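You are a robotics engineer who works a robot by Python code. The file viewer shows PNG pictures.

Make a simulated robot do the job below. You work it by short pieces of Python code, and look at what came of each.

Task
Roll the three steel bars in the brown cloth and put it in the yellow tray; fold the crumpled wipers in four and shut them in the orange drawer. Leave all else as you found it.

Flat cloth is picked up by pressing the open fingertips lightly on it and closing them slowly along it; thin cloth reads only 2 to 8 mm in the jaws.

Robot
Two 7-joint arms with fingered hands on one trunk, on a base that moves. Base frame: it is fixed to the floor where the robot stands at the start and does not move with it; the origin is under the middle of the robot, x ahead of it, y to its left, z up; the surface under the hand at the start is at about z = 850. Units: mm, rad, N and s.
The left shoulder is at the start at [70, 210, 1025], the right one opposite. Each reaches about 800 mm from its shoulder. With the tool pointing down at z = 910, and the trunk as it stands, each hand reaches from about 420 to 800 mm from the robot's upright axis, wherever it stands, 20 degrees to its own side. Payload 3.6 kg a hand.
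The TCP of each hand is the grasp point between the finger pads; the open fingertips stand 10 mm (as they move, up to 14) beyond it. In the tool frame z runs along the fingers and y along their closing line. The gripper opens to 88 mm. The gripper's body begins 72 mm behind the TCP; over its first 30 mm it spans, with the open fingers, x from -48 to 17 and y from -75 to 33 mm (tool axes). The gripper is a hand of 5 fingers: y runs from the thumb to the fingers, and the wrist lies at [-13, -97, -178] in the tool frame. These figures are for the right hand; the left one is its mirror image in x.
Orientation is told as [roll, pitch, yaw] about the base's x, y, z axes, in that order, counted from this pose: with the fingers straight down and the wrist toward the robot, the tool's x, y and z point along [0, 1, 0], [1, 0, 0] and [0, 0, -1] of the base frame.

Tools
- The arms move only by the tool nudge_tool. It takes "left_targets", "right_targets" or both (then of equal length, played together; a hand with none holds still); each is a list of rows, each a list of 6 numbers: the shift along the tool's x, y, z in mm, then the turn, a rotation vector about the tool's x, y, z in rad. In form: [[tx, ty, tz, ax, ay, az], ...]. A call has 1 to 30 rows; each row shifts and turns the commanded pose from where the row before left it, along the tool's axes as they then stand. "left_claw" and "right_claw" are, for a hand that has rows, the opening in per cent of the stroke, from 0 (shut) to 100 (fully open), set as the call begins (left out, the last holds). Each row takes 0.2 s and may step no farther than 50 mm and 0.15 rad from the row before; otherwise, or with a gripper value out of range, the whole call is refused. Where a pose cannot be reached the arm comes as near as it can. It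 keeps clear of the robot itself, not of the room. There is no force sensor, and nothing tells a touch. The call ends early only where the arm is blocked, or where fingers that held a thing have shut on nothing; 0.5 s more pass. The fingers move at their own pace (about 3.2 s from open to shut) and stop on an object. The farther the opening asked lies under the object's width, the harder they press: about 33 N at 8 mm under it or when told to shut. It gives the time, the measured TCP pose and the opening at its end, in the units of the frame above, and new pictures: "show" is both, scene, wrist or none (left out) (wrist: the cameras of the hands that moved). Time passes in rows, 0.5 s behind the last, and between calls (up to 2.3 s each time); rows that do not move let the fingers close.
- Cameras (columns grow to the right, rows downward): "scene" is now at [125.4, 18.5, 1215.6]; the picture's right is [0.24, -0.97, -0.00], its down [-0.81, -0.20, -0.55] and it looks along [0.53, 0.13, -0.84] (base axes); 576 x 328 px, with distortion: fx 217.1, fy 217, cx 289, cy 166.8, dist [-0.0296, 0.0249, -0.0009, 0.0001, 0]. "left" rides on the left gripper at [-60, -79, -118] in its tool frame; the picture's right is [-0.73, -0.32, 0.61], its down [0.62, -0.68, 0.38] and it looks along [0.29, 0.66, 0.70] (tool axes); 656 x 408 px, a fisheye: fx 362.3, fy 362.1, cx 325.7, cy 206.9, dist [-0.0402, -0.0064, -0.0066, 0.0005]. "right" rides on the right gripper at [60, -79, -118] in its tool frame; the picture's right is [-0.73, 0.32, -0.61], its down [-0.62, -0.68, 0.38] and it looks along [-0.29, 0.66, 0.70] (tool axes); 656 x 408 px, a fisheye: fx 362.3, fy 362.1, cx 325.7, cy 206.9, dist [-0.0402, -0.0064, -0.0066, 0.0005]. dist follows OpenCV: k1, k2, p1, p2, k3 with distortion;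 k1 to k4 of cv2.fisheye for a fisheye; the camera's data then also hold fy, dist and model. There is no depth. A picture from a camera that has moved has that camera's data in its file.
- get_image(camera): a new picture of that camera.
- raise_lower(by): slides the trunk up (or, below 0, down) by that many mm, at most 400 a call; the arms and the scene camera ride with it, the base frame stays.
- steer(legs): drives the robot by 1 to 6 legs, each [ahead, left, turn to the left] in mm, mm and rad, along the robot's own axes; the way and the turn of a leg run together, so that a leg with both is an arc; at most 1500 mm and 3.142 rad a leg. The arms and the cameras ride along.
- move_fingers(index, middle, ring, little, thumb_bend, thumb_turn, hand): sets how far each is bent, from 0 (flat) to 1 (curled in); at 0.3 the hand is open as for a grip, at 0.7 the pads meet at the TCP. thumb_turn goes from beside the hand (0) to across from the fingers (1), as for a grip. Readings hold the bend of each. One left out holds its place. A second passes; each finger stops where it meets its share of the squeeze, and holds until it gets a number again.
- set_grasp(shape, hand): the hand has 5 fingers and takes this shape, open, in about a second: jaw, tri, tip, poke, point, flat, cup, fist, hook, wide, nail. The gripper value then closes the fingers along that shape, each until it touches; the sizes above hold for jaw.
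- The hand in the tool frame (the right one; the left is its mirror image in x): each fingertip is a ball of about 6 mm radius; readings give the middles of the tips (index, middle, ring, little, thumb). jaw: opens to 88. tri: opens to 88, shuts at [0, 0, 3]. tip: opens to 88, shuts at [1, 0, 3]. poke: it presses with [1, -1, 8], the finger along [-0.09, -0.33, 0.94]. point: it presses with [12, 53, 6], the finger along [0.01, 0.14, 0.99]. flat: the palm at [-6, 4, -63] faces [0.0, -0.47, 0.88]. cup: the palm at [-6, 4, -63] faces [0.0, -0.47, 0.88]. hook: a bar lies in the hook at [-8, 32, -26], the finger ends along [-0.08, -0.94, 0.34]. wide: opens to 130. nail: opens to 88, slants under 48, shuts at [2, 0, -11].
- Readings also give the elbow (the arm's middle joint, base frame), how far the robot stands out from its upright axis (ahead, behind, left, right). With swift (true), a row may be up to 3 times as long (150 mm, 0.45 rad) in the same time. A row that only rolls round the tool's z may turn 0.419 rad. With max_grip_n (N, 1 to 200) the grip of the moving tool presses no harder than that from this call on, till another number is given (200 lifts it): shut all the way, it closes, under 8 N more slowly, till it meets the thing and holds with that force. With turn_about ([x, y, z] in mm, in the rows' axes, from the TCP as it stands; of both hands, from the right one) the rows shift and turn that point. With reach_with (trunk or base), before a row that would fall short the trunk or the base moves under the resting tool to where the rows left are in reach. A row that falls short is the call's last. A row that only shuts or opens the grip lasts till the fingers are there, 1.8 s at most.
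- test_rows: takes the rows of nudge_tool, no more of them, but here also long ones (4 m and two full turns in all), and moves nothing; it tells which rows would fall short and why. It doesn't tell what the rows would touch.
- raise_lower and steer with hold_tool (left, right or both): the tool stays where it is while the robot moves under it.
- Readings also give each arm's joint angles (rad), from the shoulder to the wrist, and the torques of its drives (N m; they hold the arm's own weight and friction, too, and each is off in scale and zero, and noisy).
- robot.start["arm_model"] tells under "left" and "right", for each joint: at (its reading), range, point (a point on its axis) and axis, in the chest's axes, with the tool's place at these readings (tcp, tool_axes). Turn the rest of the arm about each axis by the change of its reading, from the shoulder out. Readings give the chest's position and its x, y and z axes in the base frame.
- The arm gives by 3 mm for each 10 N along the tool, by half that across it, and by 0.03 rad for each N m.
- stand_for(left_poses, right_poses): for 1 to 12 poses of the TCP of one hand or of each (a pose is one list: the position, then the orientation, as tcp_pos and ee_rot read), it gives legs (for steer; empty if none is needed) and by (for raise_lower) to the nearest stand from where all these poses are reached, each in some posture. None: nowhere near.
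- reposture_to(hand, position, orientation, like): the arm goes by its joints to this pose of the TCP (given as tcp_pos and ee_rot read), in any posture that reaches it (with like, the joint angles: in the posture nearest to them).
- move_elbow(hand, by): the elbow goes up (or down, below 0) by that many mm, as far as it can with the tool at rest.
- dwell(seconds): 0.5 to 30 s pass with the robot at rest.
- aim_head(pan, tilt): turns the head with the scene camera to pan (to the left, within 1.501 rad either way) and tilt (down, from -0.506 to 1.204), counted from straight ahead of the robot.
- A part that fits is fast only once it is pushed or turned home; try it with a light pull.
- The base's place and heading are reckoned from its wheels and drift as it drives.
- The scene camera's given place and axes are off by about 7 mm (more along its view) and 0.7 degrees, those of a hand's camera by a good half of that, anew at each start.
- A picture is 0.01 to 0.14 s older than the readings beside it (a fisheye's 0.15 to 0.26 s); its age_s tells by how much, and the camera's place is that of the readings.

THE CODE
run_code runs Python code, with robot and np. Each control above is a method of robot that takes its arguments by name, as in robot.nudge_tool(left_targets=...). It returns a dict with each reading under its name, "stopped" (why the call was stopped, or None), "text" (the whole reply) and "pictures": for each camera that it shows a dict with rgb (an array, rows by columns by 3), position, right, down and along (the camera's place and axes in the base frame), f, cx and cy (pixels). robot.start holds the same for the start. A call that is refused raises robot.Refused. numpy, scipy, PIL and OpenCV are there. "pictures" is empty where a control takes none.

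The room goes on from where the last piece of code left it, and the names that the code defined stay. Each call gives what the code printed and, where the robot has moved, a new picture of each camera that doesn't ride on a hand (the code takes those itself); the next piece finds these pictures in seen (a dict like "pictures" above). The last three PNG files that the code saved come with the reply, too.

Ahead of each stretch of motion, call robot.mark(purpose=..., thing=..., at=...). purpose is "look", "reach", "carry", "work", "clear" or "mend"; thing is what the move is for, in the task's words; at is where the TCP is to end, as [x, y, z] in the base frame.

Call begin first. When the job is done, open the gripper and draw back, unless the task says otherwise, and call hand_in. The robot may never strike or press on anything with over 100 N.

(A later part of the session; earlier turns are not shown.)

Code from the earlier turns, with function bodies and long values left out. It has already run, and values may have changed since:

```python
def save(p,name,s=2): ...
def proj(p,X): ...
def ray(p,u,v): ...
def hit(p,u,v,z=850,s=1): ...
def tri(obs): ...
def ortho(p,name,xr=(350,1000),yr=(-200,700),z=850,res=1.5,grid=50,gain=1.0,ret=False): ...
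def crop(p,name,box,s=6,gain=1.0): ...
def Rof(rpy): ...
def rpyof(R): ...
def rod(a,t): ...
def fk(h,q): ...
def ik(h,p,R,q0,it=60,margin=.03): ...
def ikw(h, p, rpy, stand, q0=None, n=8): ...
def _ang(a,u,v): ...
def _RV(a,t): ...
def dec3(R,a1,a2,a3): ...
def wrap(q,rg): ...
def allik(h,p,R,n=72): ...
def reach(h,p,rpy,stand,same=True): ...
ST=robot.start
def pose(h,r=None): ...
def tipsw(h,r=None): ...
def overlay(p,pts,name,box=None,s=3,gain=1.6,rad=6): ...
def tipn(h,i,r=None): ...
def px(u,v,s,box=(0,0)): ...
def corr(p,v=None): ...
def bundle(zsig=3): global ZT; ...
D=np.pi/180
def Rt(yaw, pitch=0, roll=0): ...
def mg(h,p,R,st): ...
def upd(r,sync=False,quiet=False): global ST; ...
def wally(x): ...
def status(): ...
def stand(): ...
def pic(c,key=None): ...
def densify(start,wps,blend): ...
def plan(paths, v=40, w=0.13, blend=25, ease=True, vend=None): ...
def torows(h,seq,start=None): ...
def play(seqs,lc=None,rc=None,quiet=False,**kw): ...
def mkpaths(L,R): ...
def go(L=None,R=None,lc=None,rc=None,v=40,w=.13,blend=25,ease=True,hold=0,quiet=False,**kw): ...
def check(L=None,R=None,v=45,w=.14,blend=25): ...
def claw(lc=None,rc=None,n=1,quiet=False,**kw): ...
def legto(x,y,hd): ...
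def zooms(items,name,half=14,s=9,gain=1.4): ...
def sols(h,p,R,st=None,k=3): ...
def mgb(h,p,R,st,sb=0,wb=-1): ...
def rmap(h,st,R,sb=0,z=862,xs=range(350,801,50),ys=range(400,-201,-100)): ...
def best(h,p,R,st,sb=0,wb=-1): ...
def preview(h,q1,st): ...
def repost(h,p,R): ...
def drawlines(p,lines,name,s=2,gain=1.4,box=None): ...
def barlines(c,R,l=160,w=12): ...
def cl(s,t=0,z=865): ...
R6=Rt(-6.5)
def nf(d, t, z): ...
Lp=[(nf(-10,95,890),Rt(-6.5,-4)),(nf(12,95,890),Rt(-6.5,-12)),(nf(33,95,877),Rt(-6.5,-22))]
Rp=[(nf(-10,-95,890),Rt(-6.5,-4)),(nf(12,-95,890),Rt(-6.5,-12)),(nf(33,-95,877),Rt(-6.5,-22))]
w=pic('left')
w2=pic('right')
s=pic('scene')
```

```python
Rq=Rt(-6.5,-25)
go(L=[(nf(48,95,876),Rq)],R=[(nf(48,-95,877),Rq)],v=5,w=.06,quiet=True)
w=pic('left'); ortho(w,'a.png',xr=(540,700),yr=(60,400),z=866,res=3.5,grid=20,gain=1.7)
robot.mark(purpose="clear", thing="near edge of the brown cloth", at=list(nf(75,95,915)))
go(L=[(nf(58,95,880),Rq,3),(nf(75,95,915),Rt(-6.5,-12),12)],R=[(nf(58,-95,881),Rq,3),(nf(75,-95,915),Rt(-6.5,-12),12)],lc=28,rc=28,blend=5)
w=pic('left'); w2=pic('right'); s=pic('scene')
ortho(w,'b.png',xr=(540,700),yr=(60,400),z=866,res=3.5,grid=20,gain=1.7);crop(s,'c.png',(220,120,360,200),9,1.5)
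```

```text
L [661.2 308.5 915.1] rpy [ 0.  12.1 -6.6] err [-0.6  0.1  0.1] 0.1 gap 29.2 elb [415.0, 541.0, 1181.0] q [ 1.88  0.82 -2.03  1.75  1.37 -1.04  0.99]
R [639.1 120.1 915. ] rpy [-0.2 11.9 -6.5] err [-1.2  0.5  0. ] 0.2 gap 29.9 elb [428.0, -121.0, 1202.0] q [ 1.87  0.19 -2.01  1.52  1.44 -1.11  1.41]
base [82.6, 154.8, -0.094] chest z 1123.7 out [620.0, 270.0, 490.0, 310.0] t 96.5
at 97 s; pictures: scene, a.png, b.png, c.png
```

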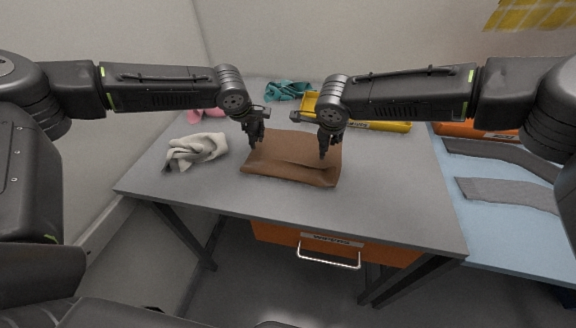

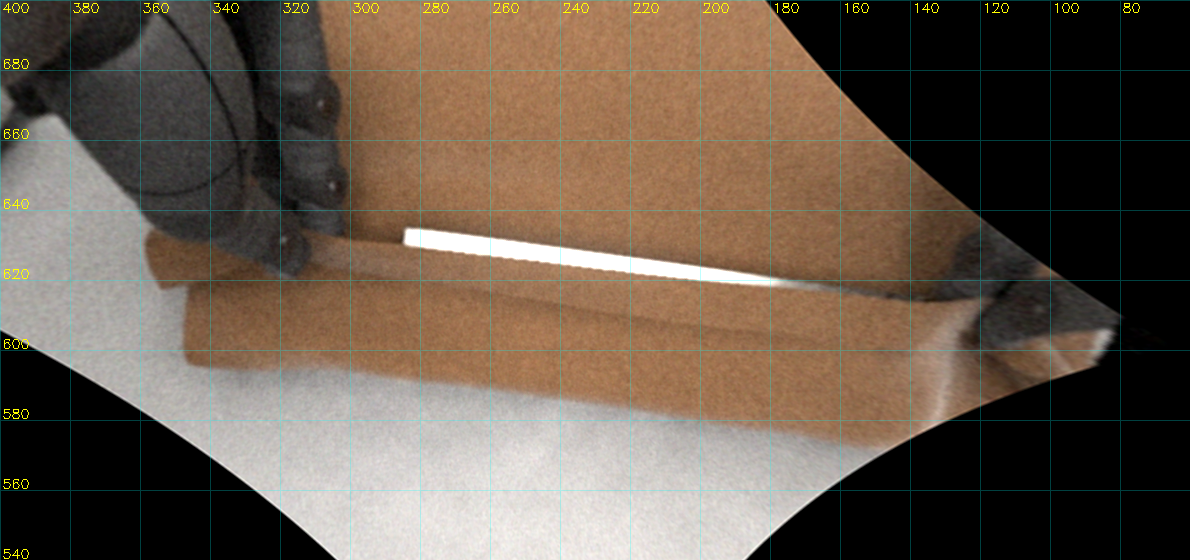

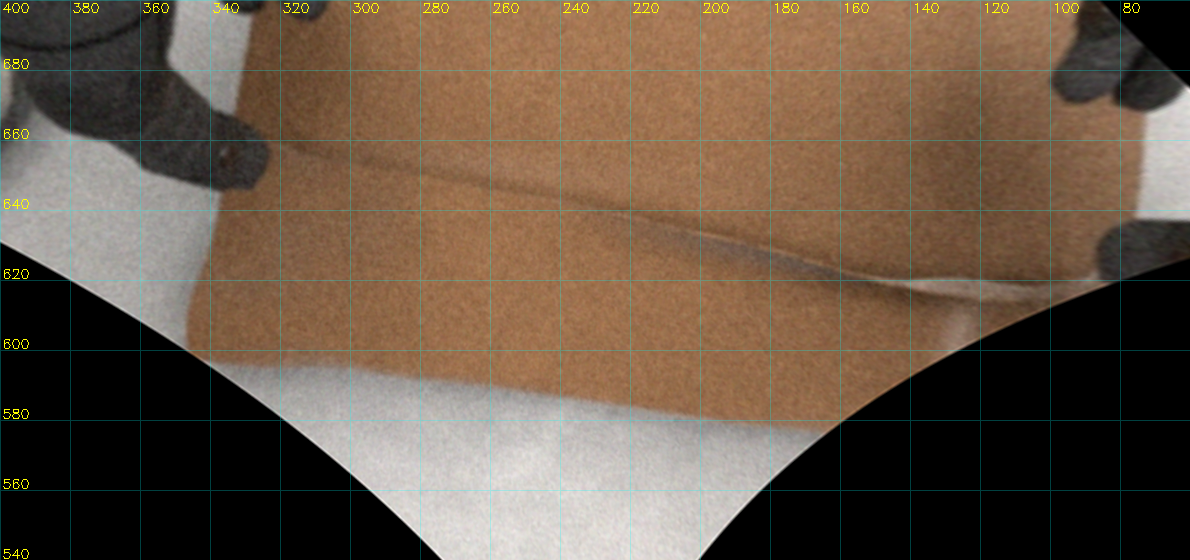

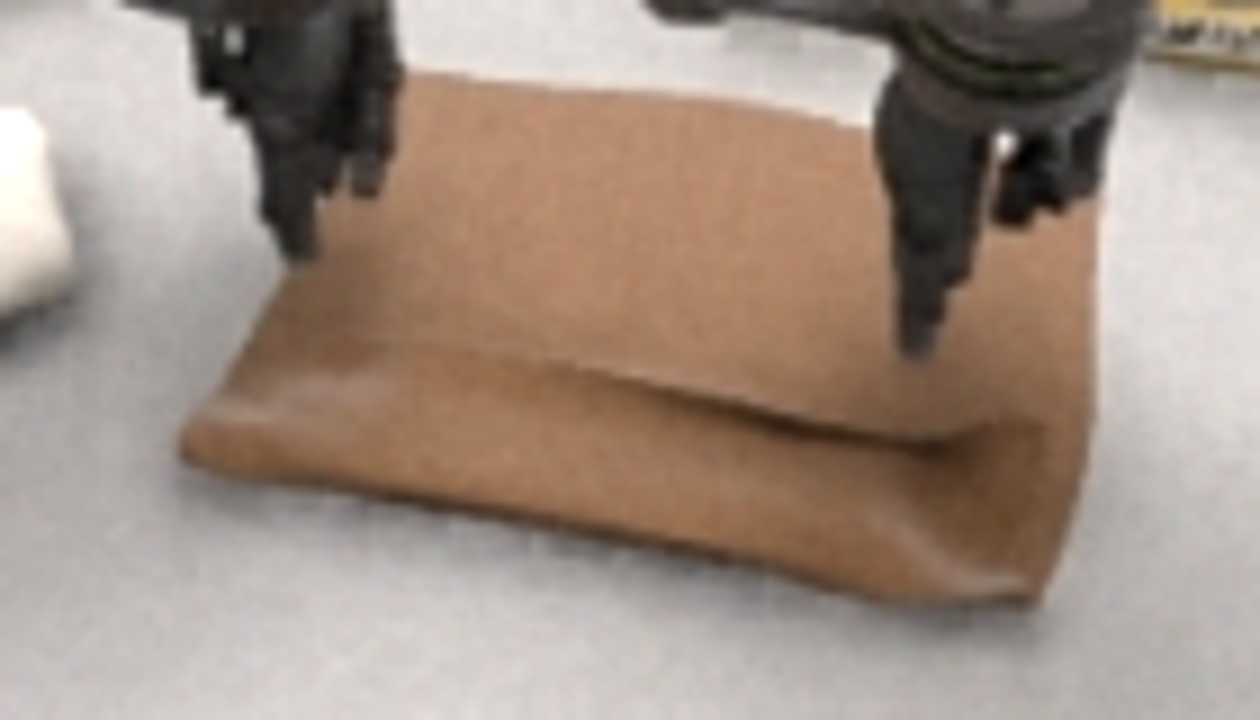

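```python
robot.mark(purpose="reach", thing="far edge of the brown cloth", at=[789,288,882])
Lp=[([789,289,882],R6)]; Rp=[([766,100,882],R6)]
check(L=Lp+[([789,289,859],R6)],R=Rp+[([766,100,859],R6)])
go(L=Lp,R=Rp,v=35)
w=pic('left'); w2=pic('right')
ortho(w,'a.png',xr=(700,860),yr=(30,370),z=852,res=3.5,grid=20,gain=1.5);ortho(w2,'b.png',xr=(700,860),yr=(30,370),z=852,res=3.5,grid=20,gain=1.5);
```

```text
every row is in reach
left fingertips at the last pose, as now bent (base frame): [[807.0, 280.0, 857.0], [809.0, 294.0, 857.0], [785.0, 311.0, 906.0], [785.0, 320.0, 912.0], [767.0, 291.0, 858.0]]
right fingertips at the last pose, as now bent (base frame): [[786.0, 105.0, 857.0], [784.0, 91.0, 857.0], [756.0, 80.0, 906.0], [754.0, 71.0, 911.0], [744.0, 103.0, 857.0]]
L [787.8 288.8 882.5] rpy [ 0.1  0.1 -6.7] err [-1.2 -0.2  0.5] 0.3 gap 29.2 elb [460.0, 473.0, 1147.0] q [ 1.7   0.56 -2.01  1.25  1.29 -0.77  0.88]
R [765.1 100.4 882.3] rpy [-0.3  0.1 -6.4] err [-0.9  0.4  0.3] 0.3 gap 29.9 elb [443.0, -74.0, 1147.0] q [ 1.69  0.03 -2.07  0.98  1.33 -0.9   1.19]
base [82.6, 154.8, -0.094] chest z 1124.0 out [740.0, 270.0, 430.0, 280.0] t 98.2
at 98 s; pictures: scene, a.png, b.png
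```

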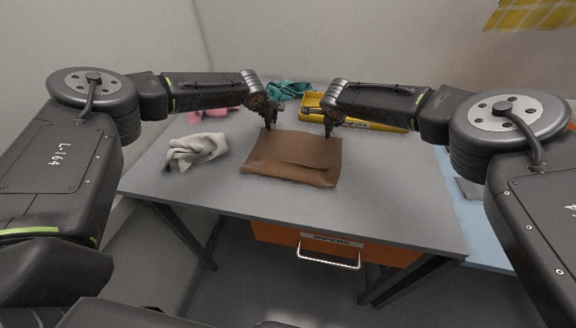

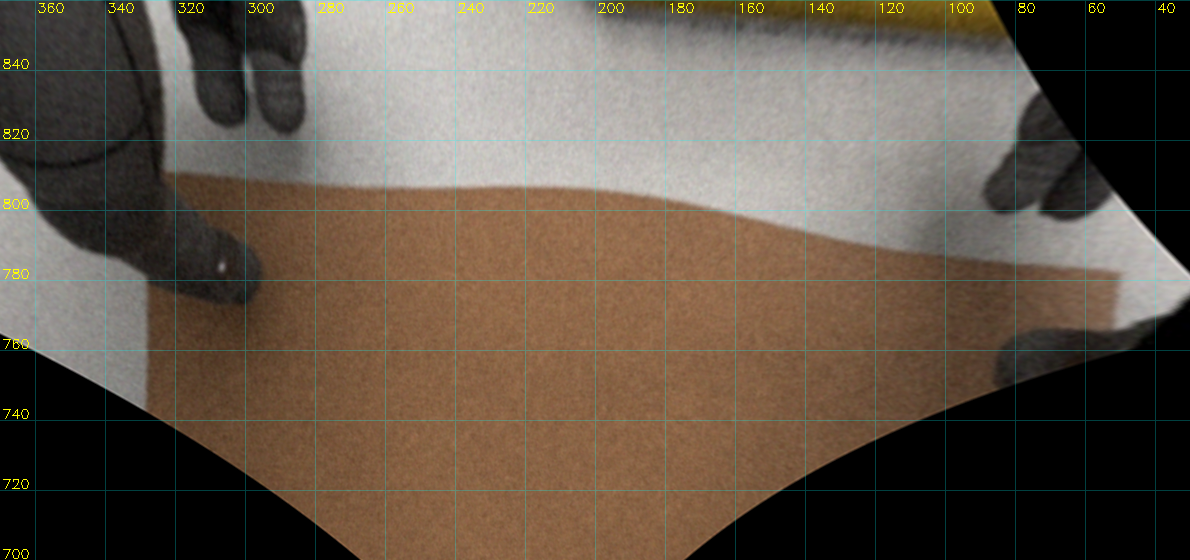

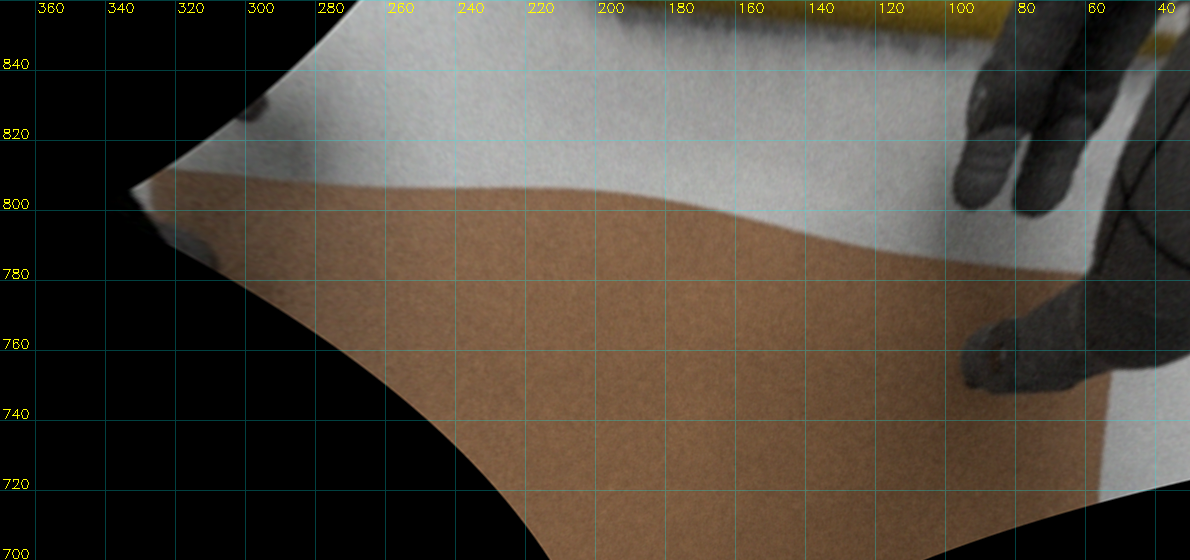

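```python
go(L=[([787,289,868],R6,14),([787,289,859],R6,5)],R=[([764.5,100,868],R6,14),([764.5,100,858.5],R6,5)],blend=0)
robot.mark(purpose="work", thing="wind the brown cloth's far end over the bars", at=[740,294,915])
go(L=[([774.5,290.4,859],R6)],R=[([752,101.4,858.5],R6)],v=2.5,ease=False,lc=0,rc=0,max_grip_n=20,hold=3,quiet=True)
print(ST['left_fingertips'],ST['right_fingertips'])
go(L=[([770,291,878],R6,8),([735,295,920],R6)],R=[([747.5,102,878],R6,8),([712.5,106,920],R6)],v=16)
w=pic('left'); w2=pic('right'); save(w,'a.png',2); save(w2,'b.png',2)
```

```text
L [786.  289.2 861.3] rpy [ 0.2  0.  -6.7] err [-1.   0.2  2.3] 0.3 gap 29.2 elb [461.0, 471.0, 1135.0] q [ 1.66  0.56 -2.02  1.24  1.24 -0.74  0.91]
R [764.  100.4 860.3] rpy [-0.2  0.  -6.4] err [-0.5  0.4  1.8] 0.2 gap 29.9 elb [444.0, -71.0, 1133.0] q [ 1.65  0.02 -2.08  0.96  1.29 -0.87  1.21]
base [82.7, 154.8, -0.094] chest z 1124.2 out [740.0, 270.0, 430.0, 280.0] t 99.4
[[-6.9, -4.1, 1.3], [7.4, 2.0, 3.9], [21.1, -6.0, -50.4], [30.5, -7.1, -54.8], [1.3, -3.9, 4.1]] [[8.6, 1.1, 3.1], [-7.3, 0.6, 4.1], [-21.1, -6.6, -49.6], [-29.7, -7.3, -54.6], [-0.7, -7.6, 2.9]]
L [734.6 295.1 920.6] rpy [-0.2  0.  -6.6] err [-0.4  0.1  0.6] 0.2 gap 0.0 elb [433.0, 517.1, 1174.0] q [ 1.83  0.73 -2.02  1.58  1.2  -0.88  1.04]
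R [712.  106.6 920. ] rpy [-0.3  0.  -6.4] err [-0.5  0.6  0. ] 0.3 gap 0.0 elb [434.0, -114.0, 1181.0] q [ 1.8   0.16 -2.    1.35  1.21 -1.04  1.39]
base [82.7, 154.8, -0.094] chest z 1123.6 out [670.0, 270.0, 470.0, 310.0] t 104.1
at 104 s; pictures: scene, a.png, b.png
```

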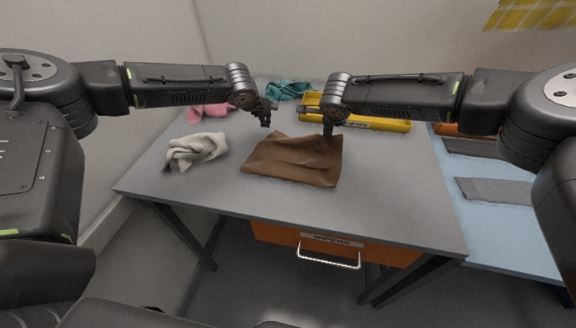

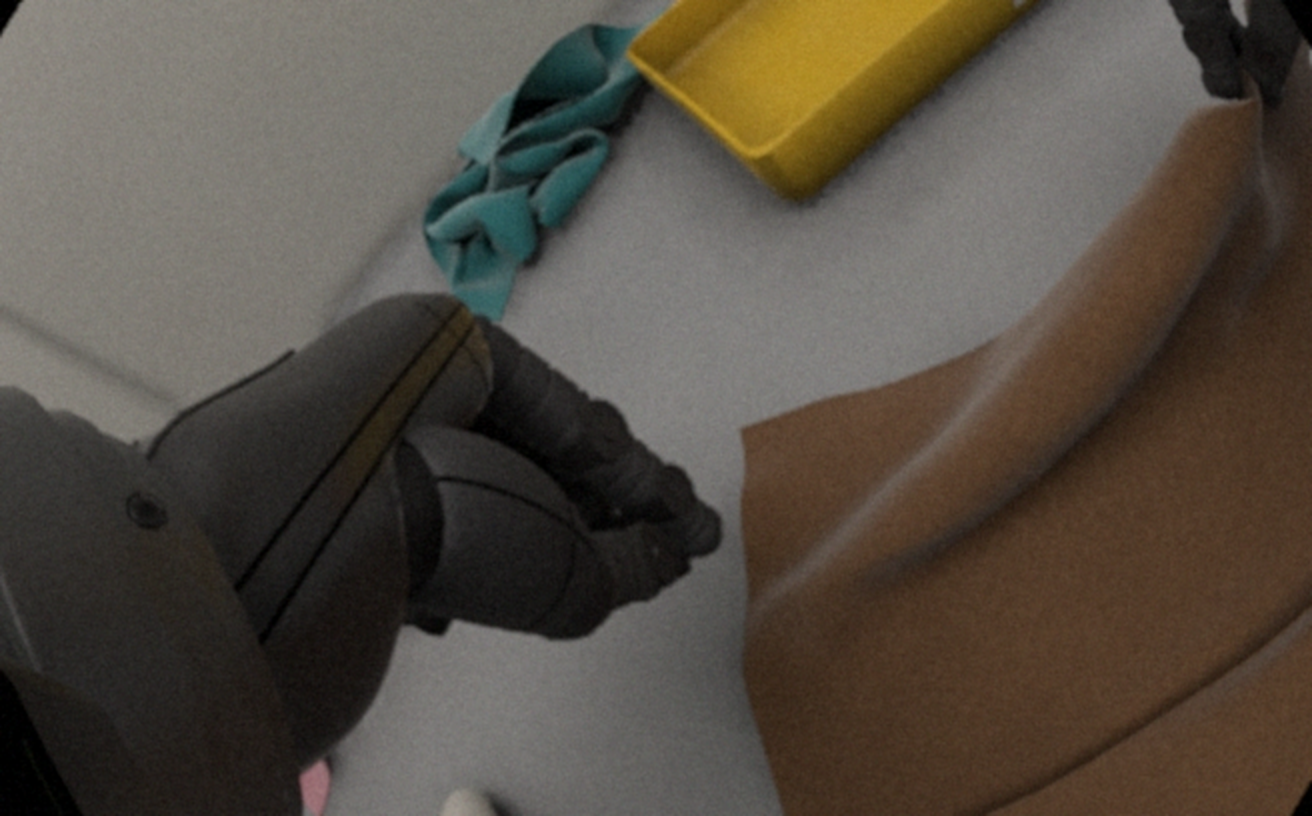

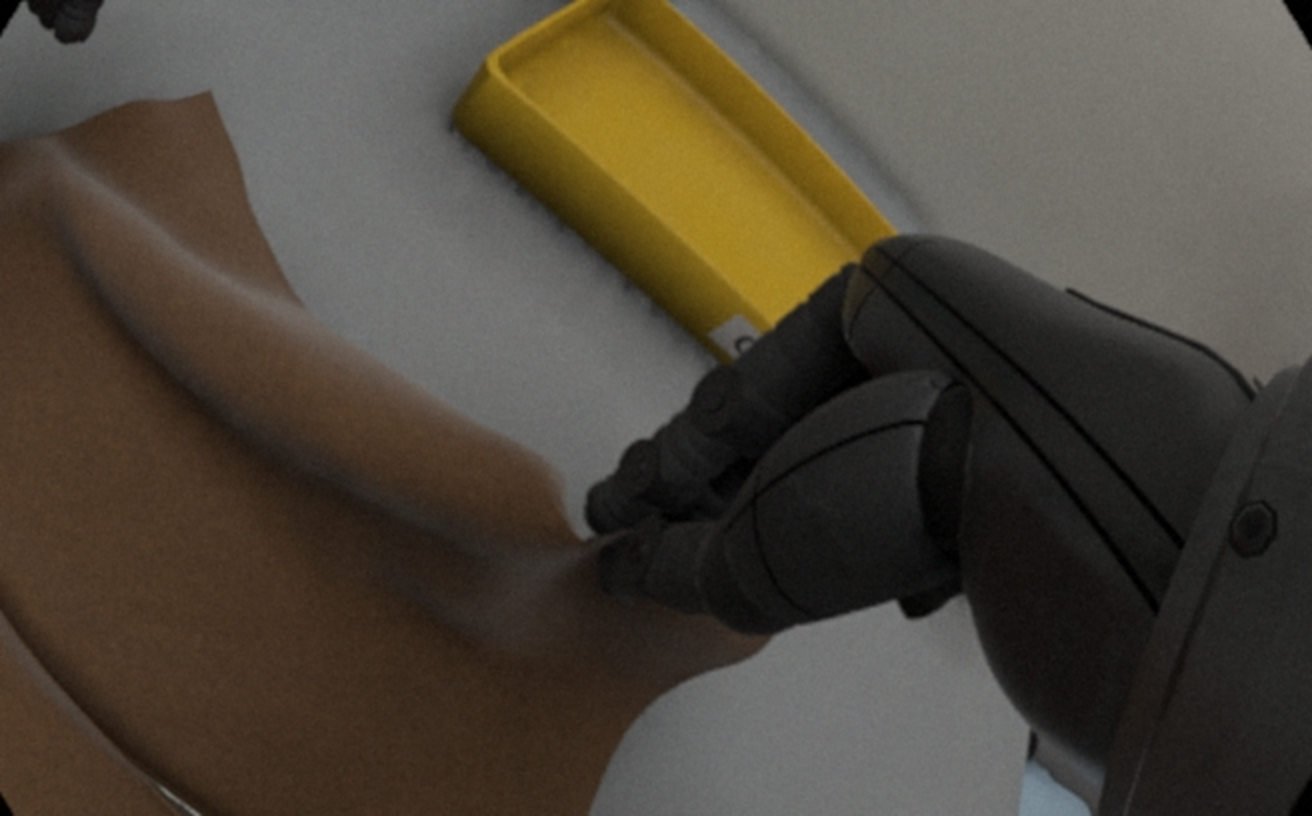

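```python
status()
w=pic('left'); w2=pic('right'); s=pic('scene')
ortho(w,'a.png',xr=(620,860),yr=(30,370),z=852,res=3.5,grid=20,gain=1.7);ortho(w2,'b.png',xr=(620,860),yr=(30,370),z=852,res=3.5,grid=20,gain=1.7);
crop(s,'c.png',(220,100,360,200),9,1.5)
print(ST['left_fingertips'],ST['right_fingertips'])
```

```text
L [734.6 295.1 920.6] rpy [-0.2  0.  -6.6] err [-0.4  0.1  0.6] 0.2 gap 0.0 elb [433.0, 517.1, 1174.0] q [ 1.83  0.73 -2.02  1.58  1.2  -0.88  1.04]
R [712.  106.6 920. ] rpy [-0.3  0.  -6.4] err [-0.5  0.6  0. ] 0.3 gap 0.0 elb [434.0, -114.0, 1181.0] q [ 1.8   0.16 -2.    1.35  1.21 -1.04  1.39]
base [82.7, 154.8, -0.094] chest z 1123.6 out [670.0, 270.0, 470.0, 310.0] t 104.1
[[-8.9, 0.7, 3.4], [8.7, -0.5, 1.0], [21.1, -6.0, -50.4], [30.7, -5.7, -54.9], [-0.1, 0.8, 0.4]] [[7.3, 0.3, 3.1], [-7.3, 0.6, 4.1], [-20.9, -4.5, -55.0], [-31.6, -5.4, -59.1], [-0.7, -7.6, 2.9]]
at 104 s; pictures: a.png, b.png, c.png
```

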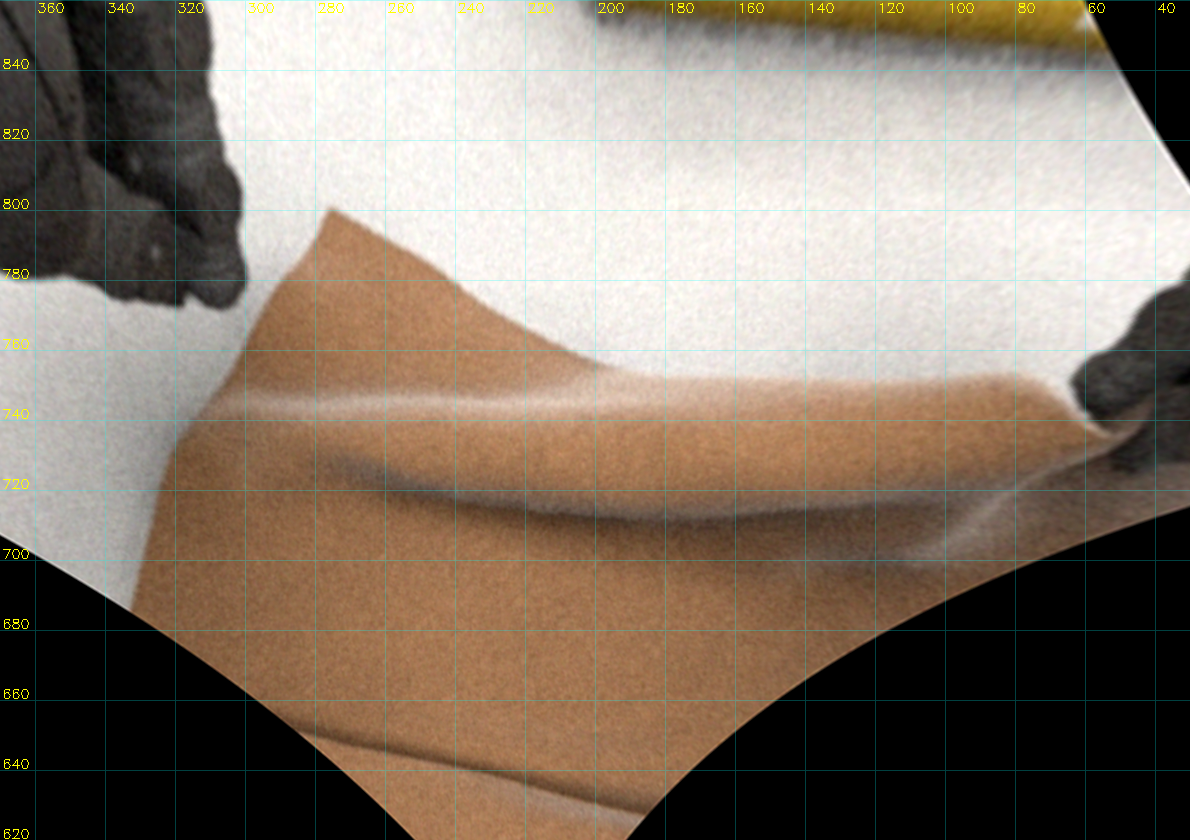

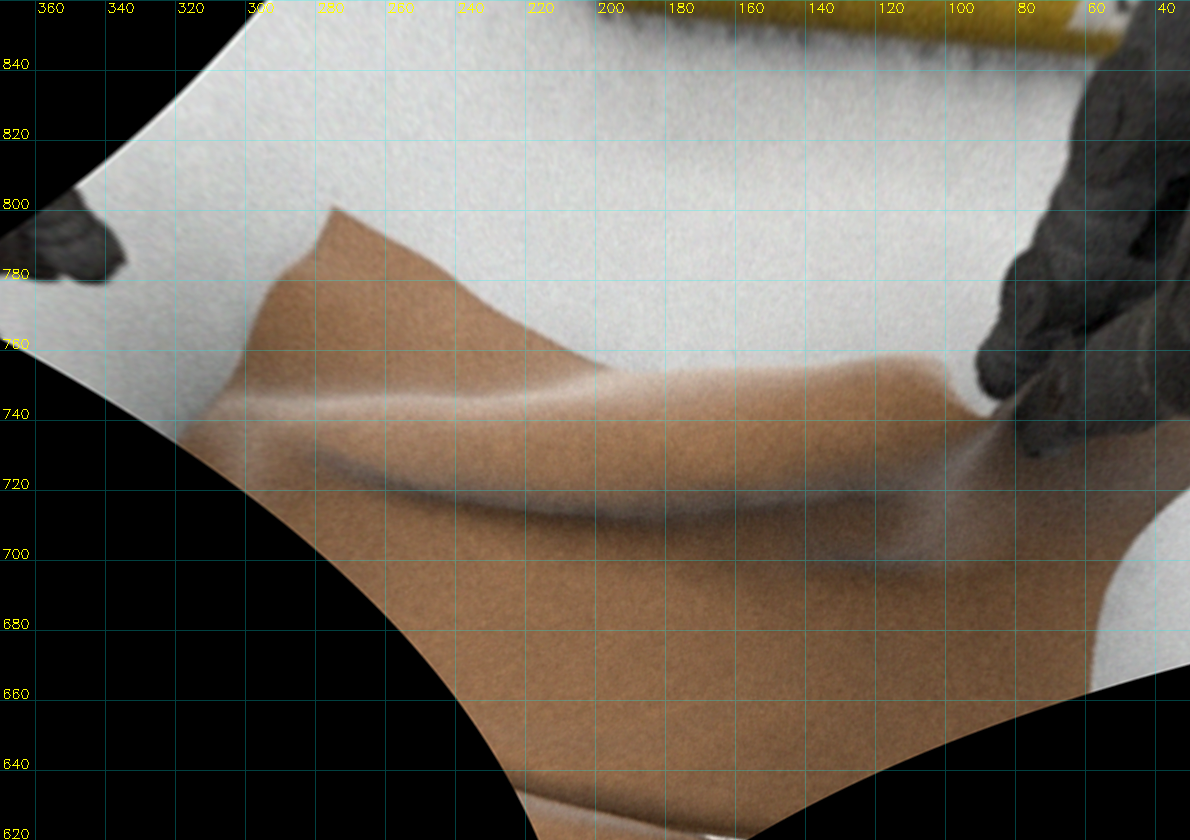

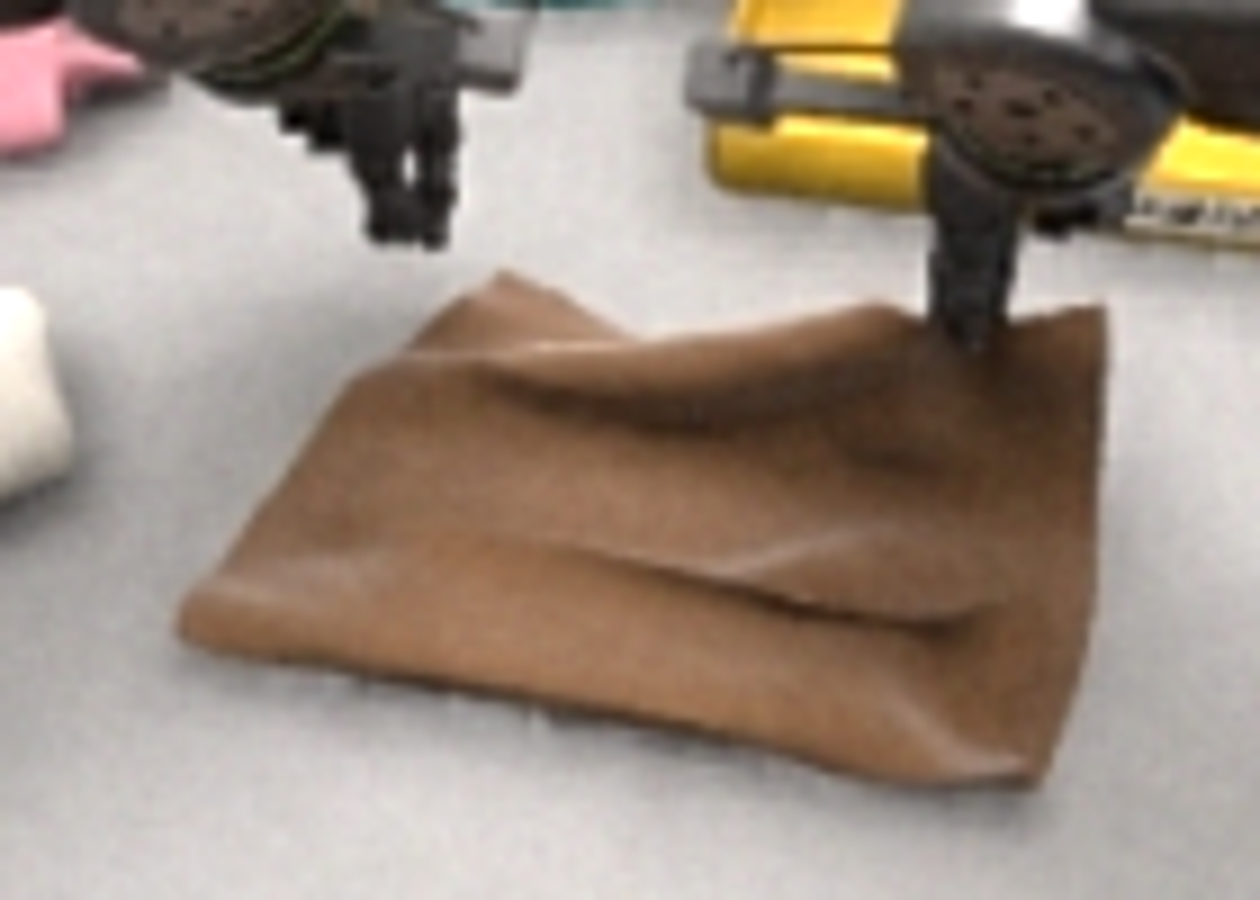

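```python
robot.mark(purpose="mend", thing="far left corner of the brown cloth", at=[761,265,859])
Rm=Rt(-28); um=np.array([np.cos(-28*D),np.sin(-28*D),0]); p0=np.array([760,266,858.5])
go(L=[(p0+[0,0,25],Rm,12),(p0+[0,0,9],Rm,8),(p0,Rm,4)],lc=32,blend=8)
print(tipsw('left').round(0)[[0,1,4]])
go(L=[(p0-12*um,Rm)],v=2.2,ease=False,lc=0,max_grip_n=20,hold=3)
print(ST['left_fingertips'])
w=pic('left'); w2=pic('right'); save(w,'a.png',2); save(w2,'b.png',2)
```

```text
L [759.6 265.9 861.8] rpy [ -0.2  -0.1 -27.9] err [-0.4 -0.1  3.3] 0.2 gap 31.3 elb [454.0, 489.0, 1133.0] q [ 1.64  0.62 -1.98  1.31  1.46 -0.62  0.43]
R [711.  106.  920.5] rpy [-0.3 -0.1 -6.4] err [-1.5  0.   0.5] 0.3 gap 0.0 elb [434.0, -114.0, 1183.0] q [ 1.8   0.17 -2.    1.35  1.21 -1.04  1.4 ]
base [82.7, 154.8, -0.094] chest z 1125.2 out [710.0, 270.0, 440.0, 310.0] t 106.4
[[776. 250. 857.]
 [783. 262. 859.]
 [740. 277. 859.]]
L [749.2 271.1 862.5] rpy [ -0.1  -0.1 -27.9] err [-0.2 -0.5  4. ] 0.2 gap 0.0 elb [449.0, 499.0, 1135.0] q [ 1.66  0.66 -1.99  1.37  1.42 -0.62  0.47]
R [710.8 106.  920.4] rpy [-0.2 -0.1 -6.4] err [-1.7  0.   0.4] 0.2 gap 0.0 elb [434.0, -114.0, 1182.0] q [ 1.8   0.16 -2.    1.35  1.21 -1.04  1.39]
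base [82.6, 154.8, -0.094] chest z 1125.1 out [690.0, 270.0, 450.0, 310.0] t 108.8
[[-9.6, 1.7, 2.9], [7.2, 3.9, 3.9], [21.2, -6.6, -50.8], [29.6, -7.3, -56.3], [0.8, -7.9, 4.6]]
at 109 s; pictures: scene, a.png, b.png
```

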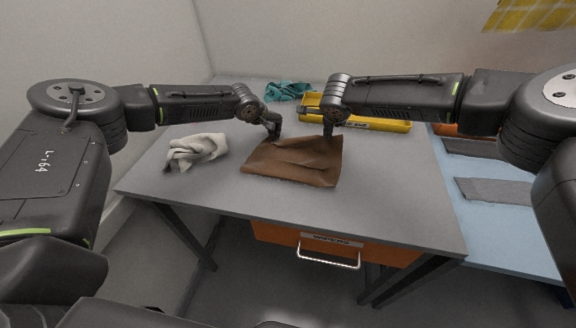

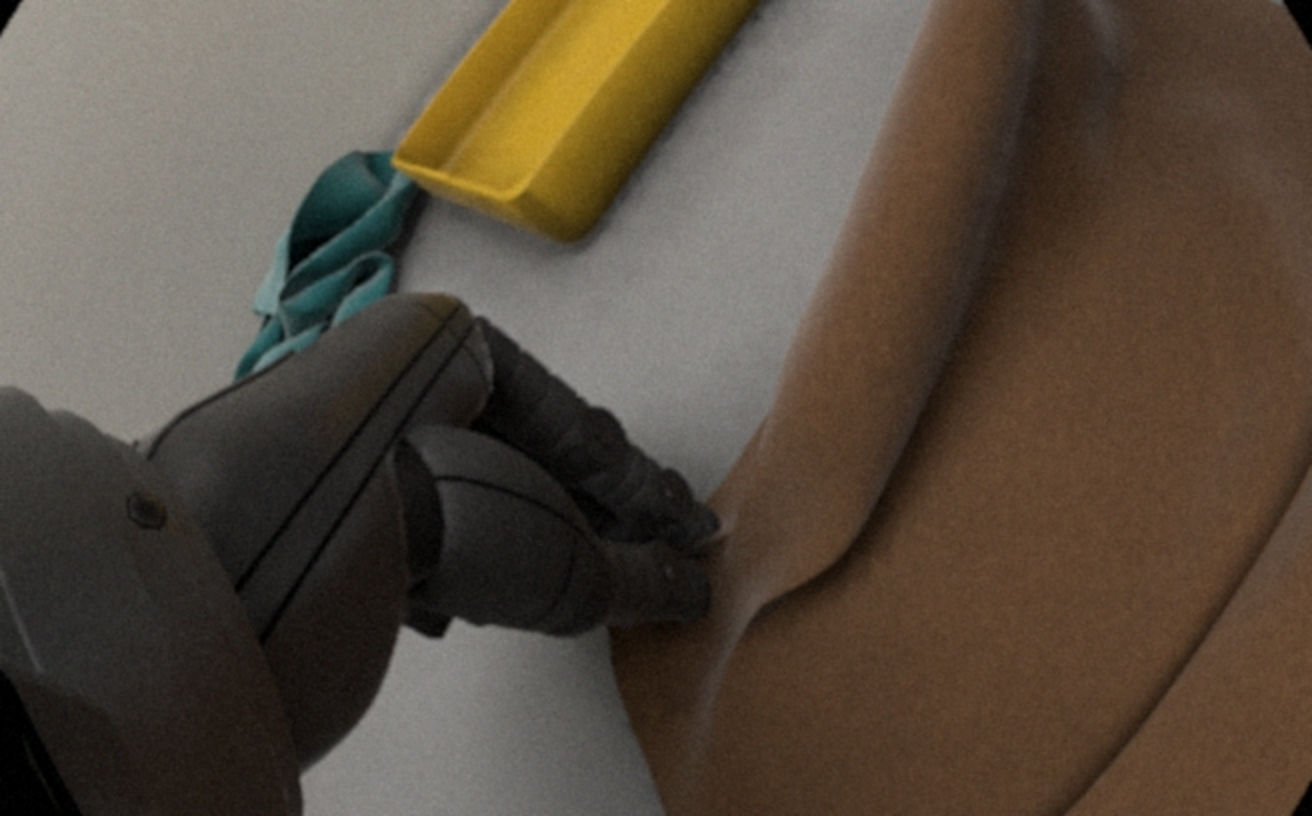

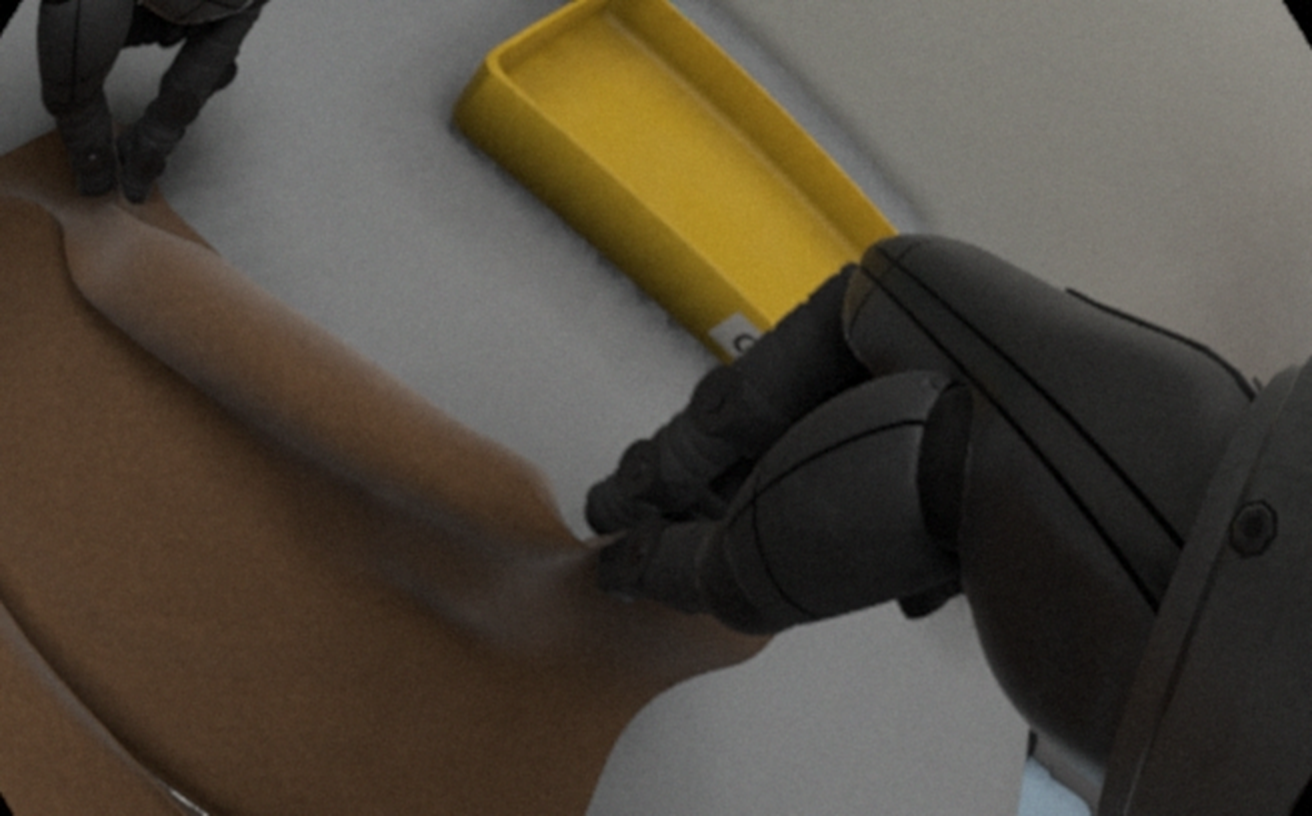

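```python
robot.mark(purpose="work", thing="wind the brown cloth's far end over the bars", at=[700,305,950])
go(L=[([747,274,880],Rm,8),([733,298,920],R6,14),([700,305,950],R6)],R=[([712.5,106,920],R6),([712,106,922],R6),([678,110,950],R6)],v=16)
print(ST['left_fingertips'],ST['right_fingertips'])
w=pic('left'); w2=pic('right'); save(w,'a.png',2); save(w2,'b.png',2);s=pic('scene');crop(s,'c.png',(220,100,360,200),9,1.5)
```

```text
L [699.6 305.1 950.7] rpy [ 0.1  0.  -6.7] err [-0.4  0.1  0.7] 0.2 gap 0.0 elb [412.0, 544.0, 1188.0] q [ 1.91  0.83 -2.01  1.76  1.19 -0.97  1.07]
R [677.  110.6 950.3] rpy [-0.2 -0.1 -6.4] err [-1.   0.6  0.3] 0.2 gap 0.0 elb [424.0, -128.0, 1210.0] q [ 1.9   0.22 -1.99  1.53  1.23 -1.11  1.48]
base [82.7, 154.8, -0.094] chest z 1123.3 out [640.0, 270.0, 500.0, 320.0] t 111.6
[[-7.2, 1.4, 2.5], [7.2, 3.9, 3.9], [21.1, -4.8, -55.1], [31.0, -4.1, -59.1], [0.8, -7.9, 4.6]] [[7.3, 0.3, 3.1], [-7.3, 0.6, 4.1], [-20.9, -4.5, -55.0], [-31.6, -5.4, -59.1], [-0.7, -7.6, 2.9]]
at 112 s; pictures: scene, a.png, b.png, c.png
```

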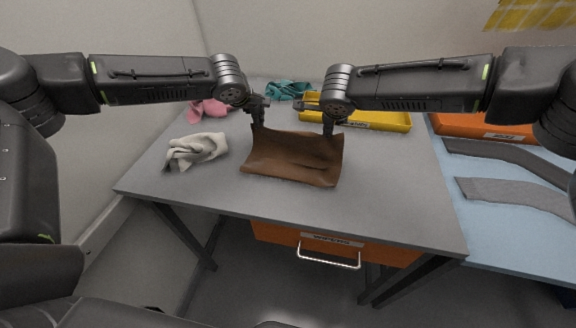

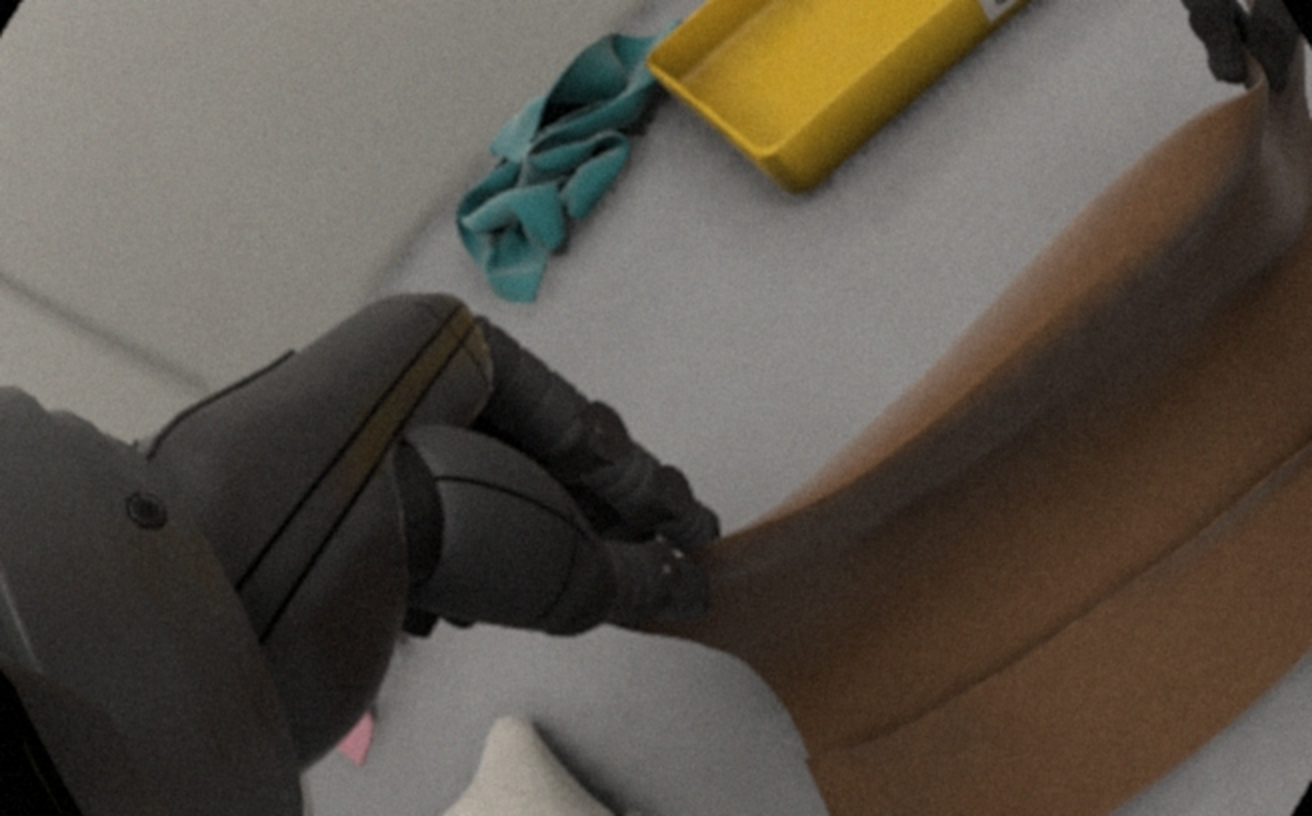

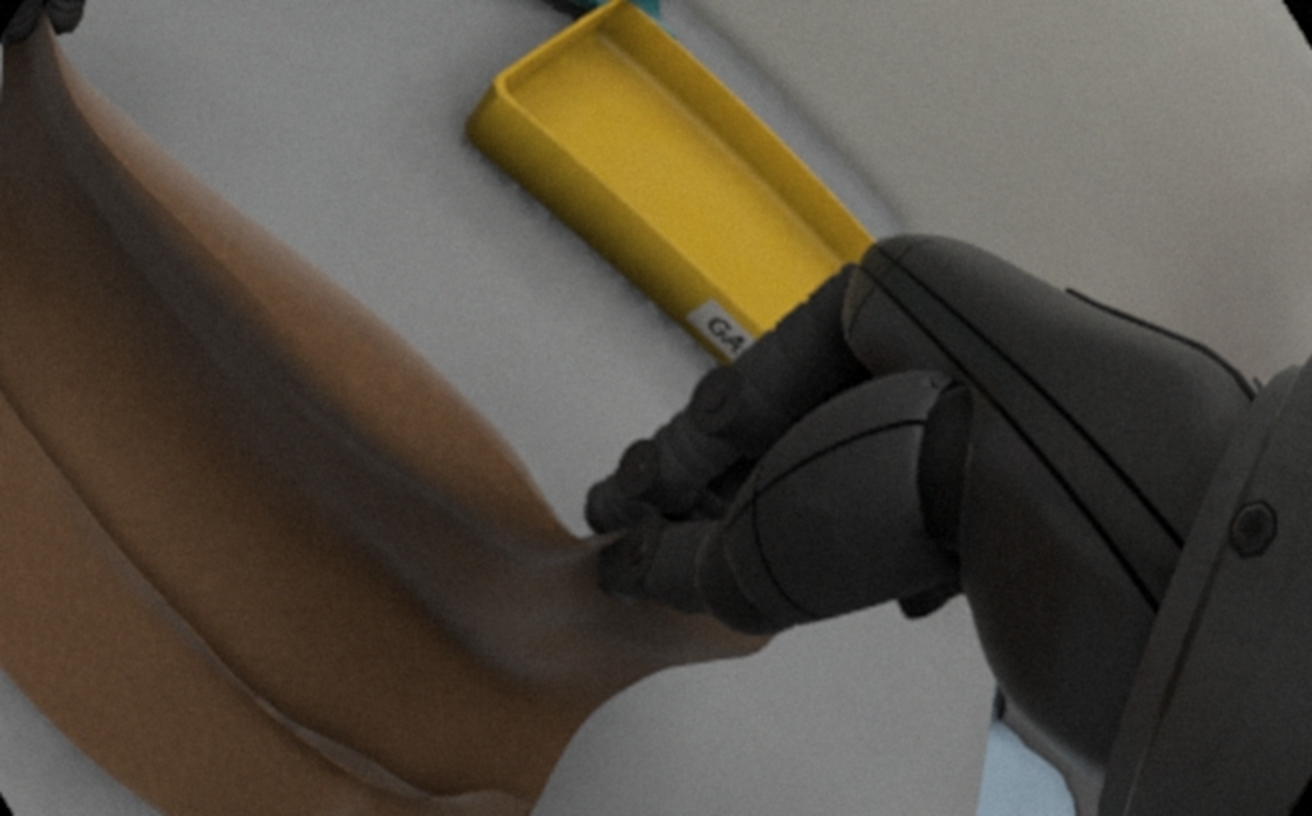

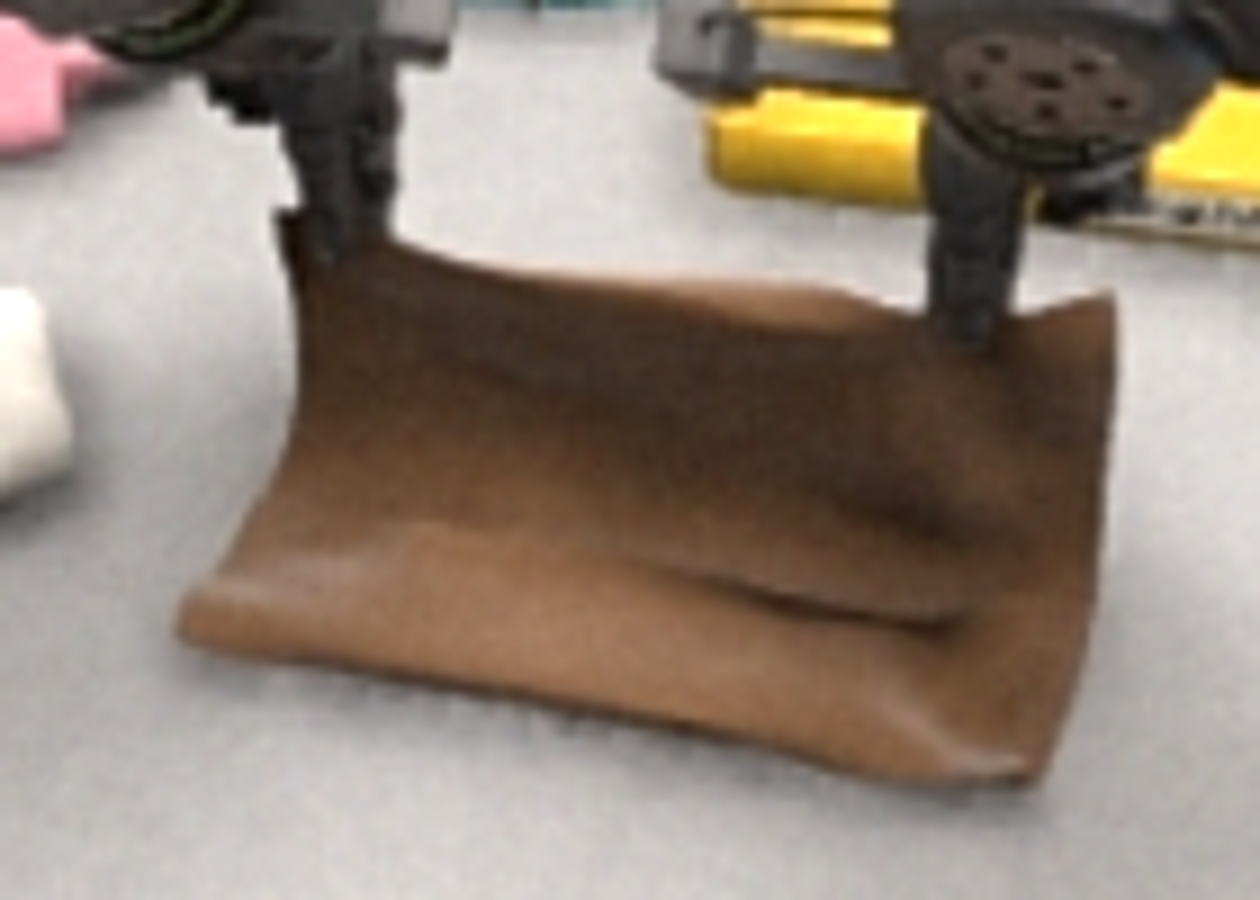

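```python
Lp=[(nf(65,101,968),R6),(nf(15,103,970),R6),(nf(-40,103,930),R6),(nf(-70,103,872),R6)]
Rp=[(nf(65,-100,970),R6),(nf(12,-100,975),R6),(nf(-45,-100,935),R6),(nf(-78,-100,872),R6)]
check(L=Lp,R=Rp,v=20)
```

```text
every row is in reach
left fingertips at the last pose, as now bent (base frame): [[518.0, 325.0, 870.0], [523.0, 340.0, 869.0], [516.0, 354.0, 927.0], [518.0, 364.0, 931.0], [510.0, 335.0, 869.0]]
right fingertips at the last pose, as now bent (base frame): [[487.0, 140.0, 869.0], [487.0, 125.0, 868.0], [480.0, 112.0, 927.0], [478.0, 102.0, 931.0], [479.0, 133.0, 869.0]]
at 112 s; pictures: scene
```

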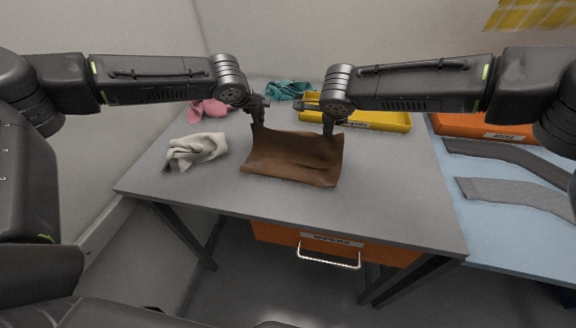

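```python
robot.mark(purpose="work", thing="wind the brown cloth's far end over the bars", at=list(nf(-70,103,872)))
go(L=Lp,R=Rp,v=18)
w=pic('left'); w2=pic('right'); save(w,'a.png',2); save(w2,'b.png',2)
ortho(w,'c.png',xr=(470,690),yr=(60,400),z=868,res=3.5,grid=20,gain=1.7);
```

```text
L [518.3 332.7 872.5] rpy [ 0.   0.  -6.7] err [-0.3 -0.1  0.5] 0.2 gap 0.0 elb [334.0, 620.0, 1143.0] q [ 1.84  1.2  -2.18  2.46  0.67 -1.14  1.49]
R [486.6 132.3 872. ] rpy [-0.3 -0.1 -6.6] err [-1.1  0.3  0. ] 0.3 gap 0.0 elb [423.0, -99.0, 1228.0] q [ 1.97  0.11 -2.16  2.2   0.99 -1.27  2.27]
base [82.7, 154.8, -0.094] chest z 1123.3 out [450.0, 270.0, 560.0, 300.0] t 116.1
at 116 s; pictures: scene, a.png, b.png, c.png
```

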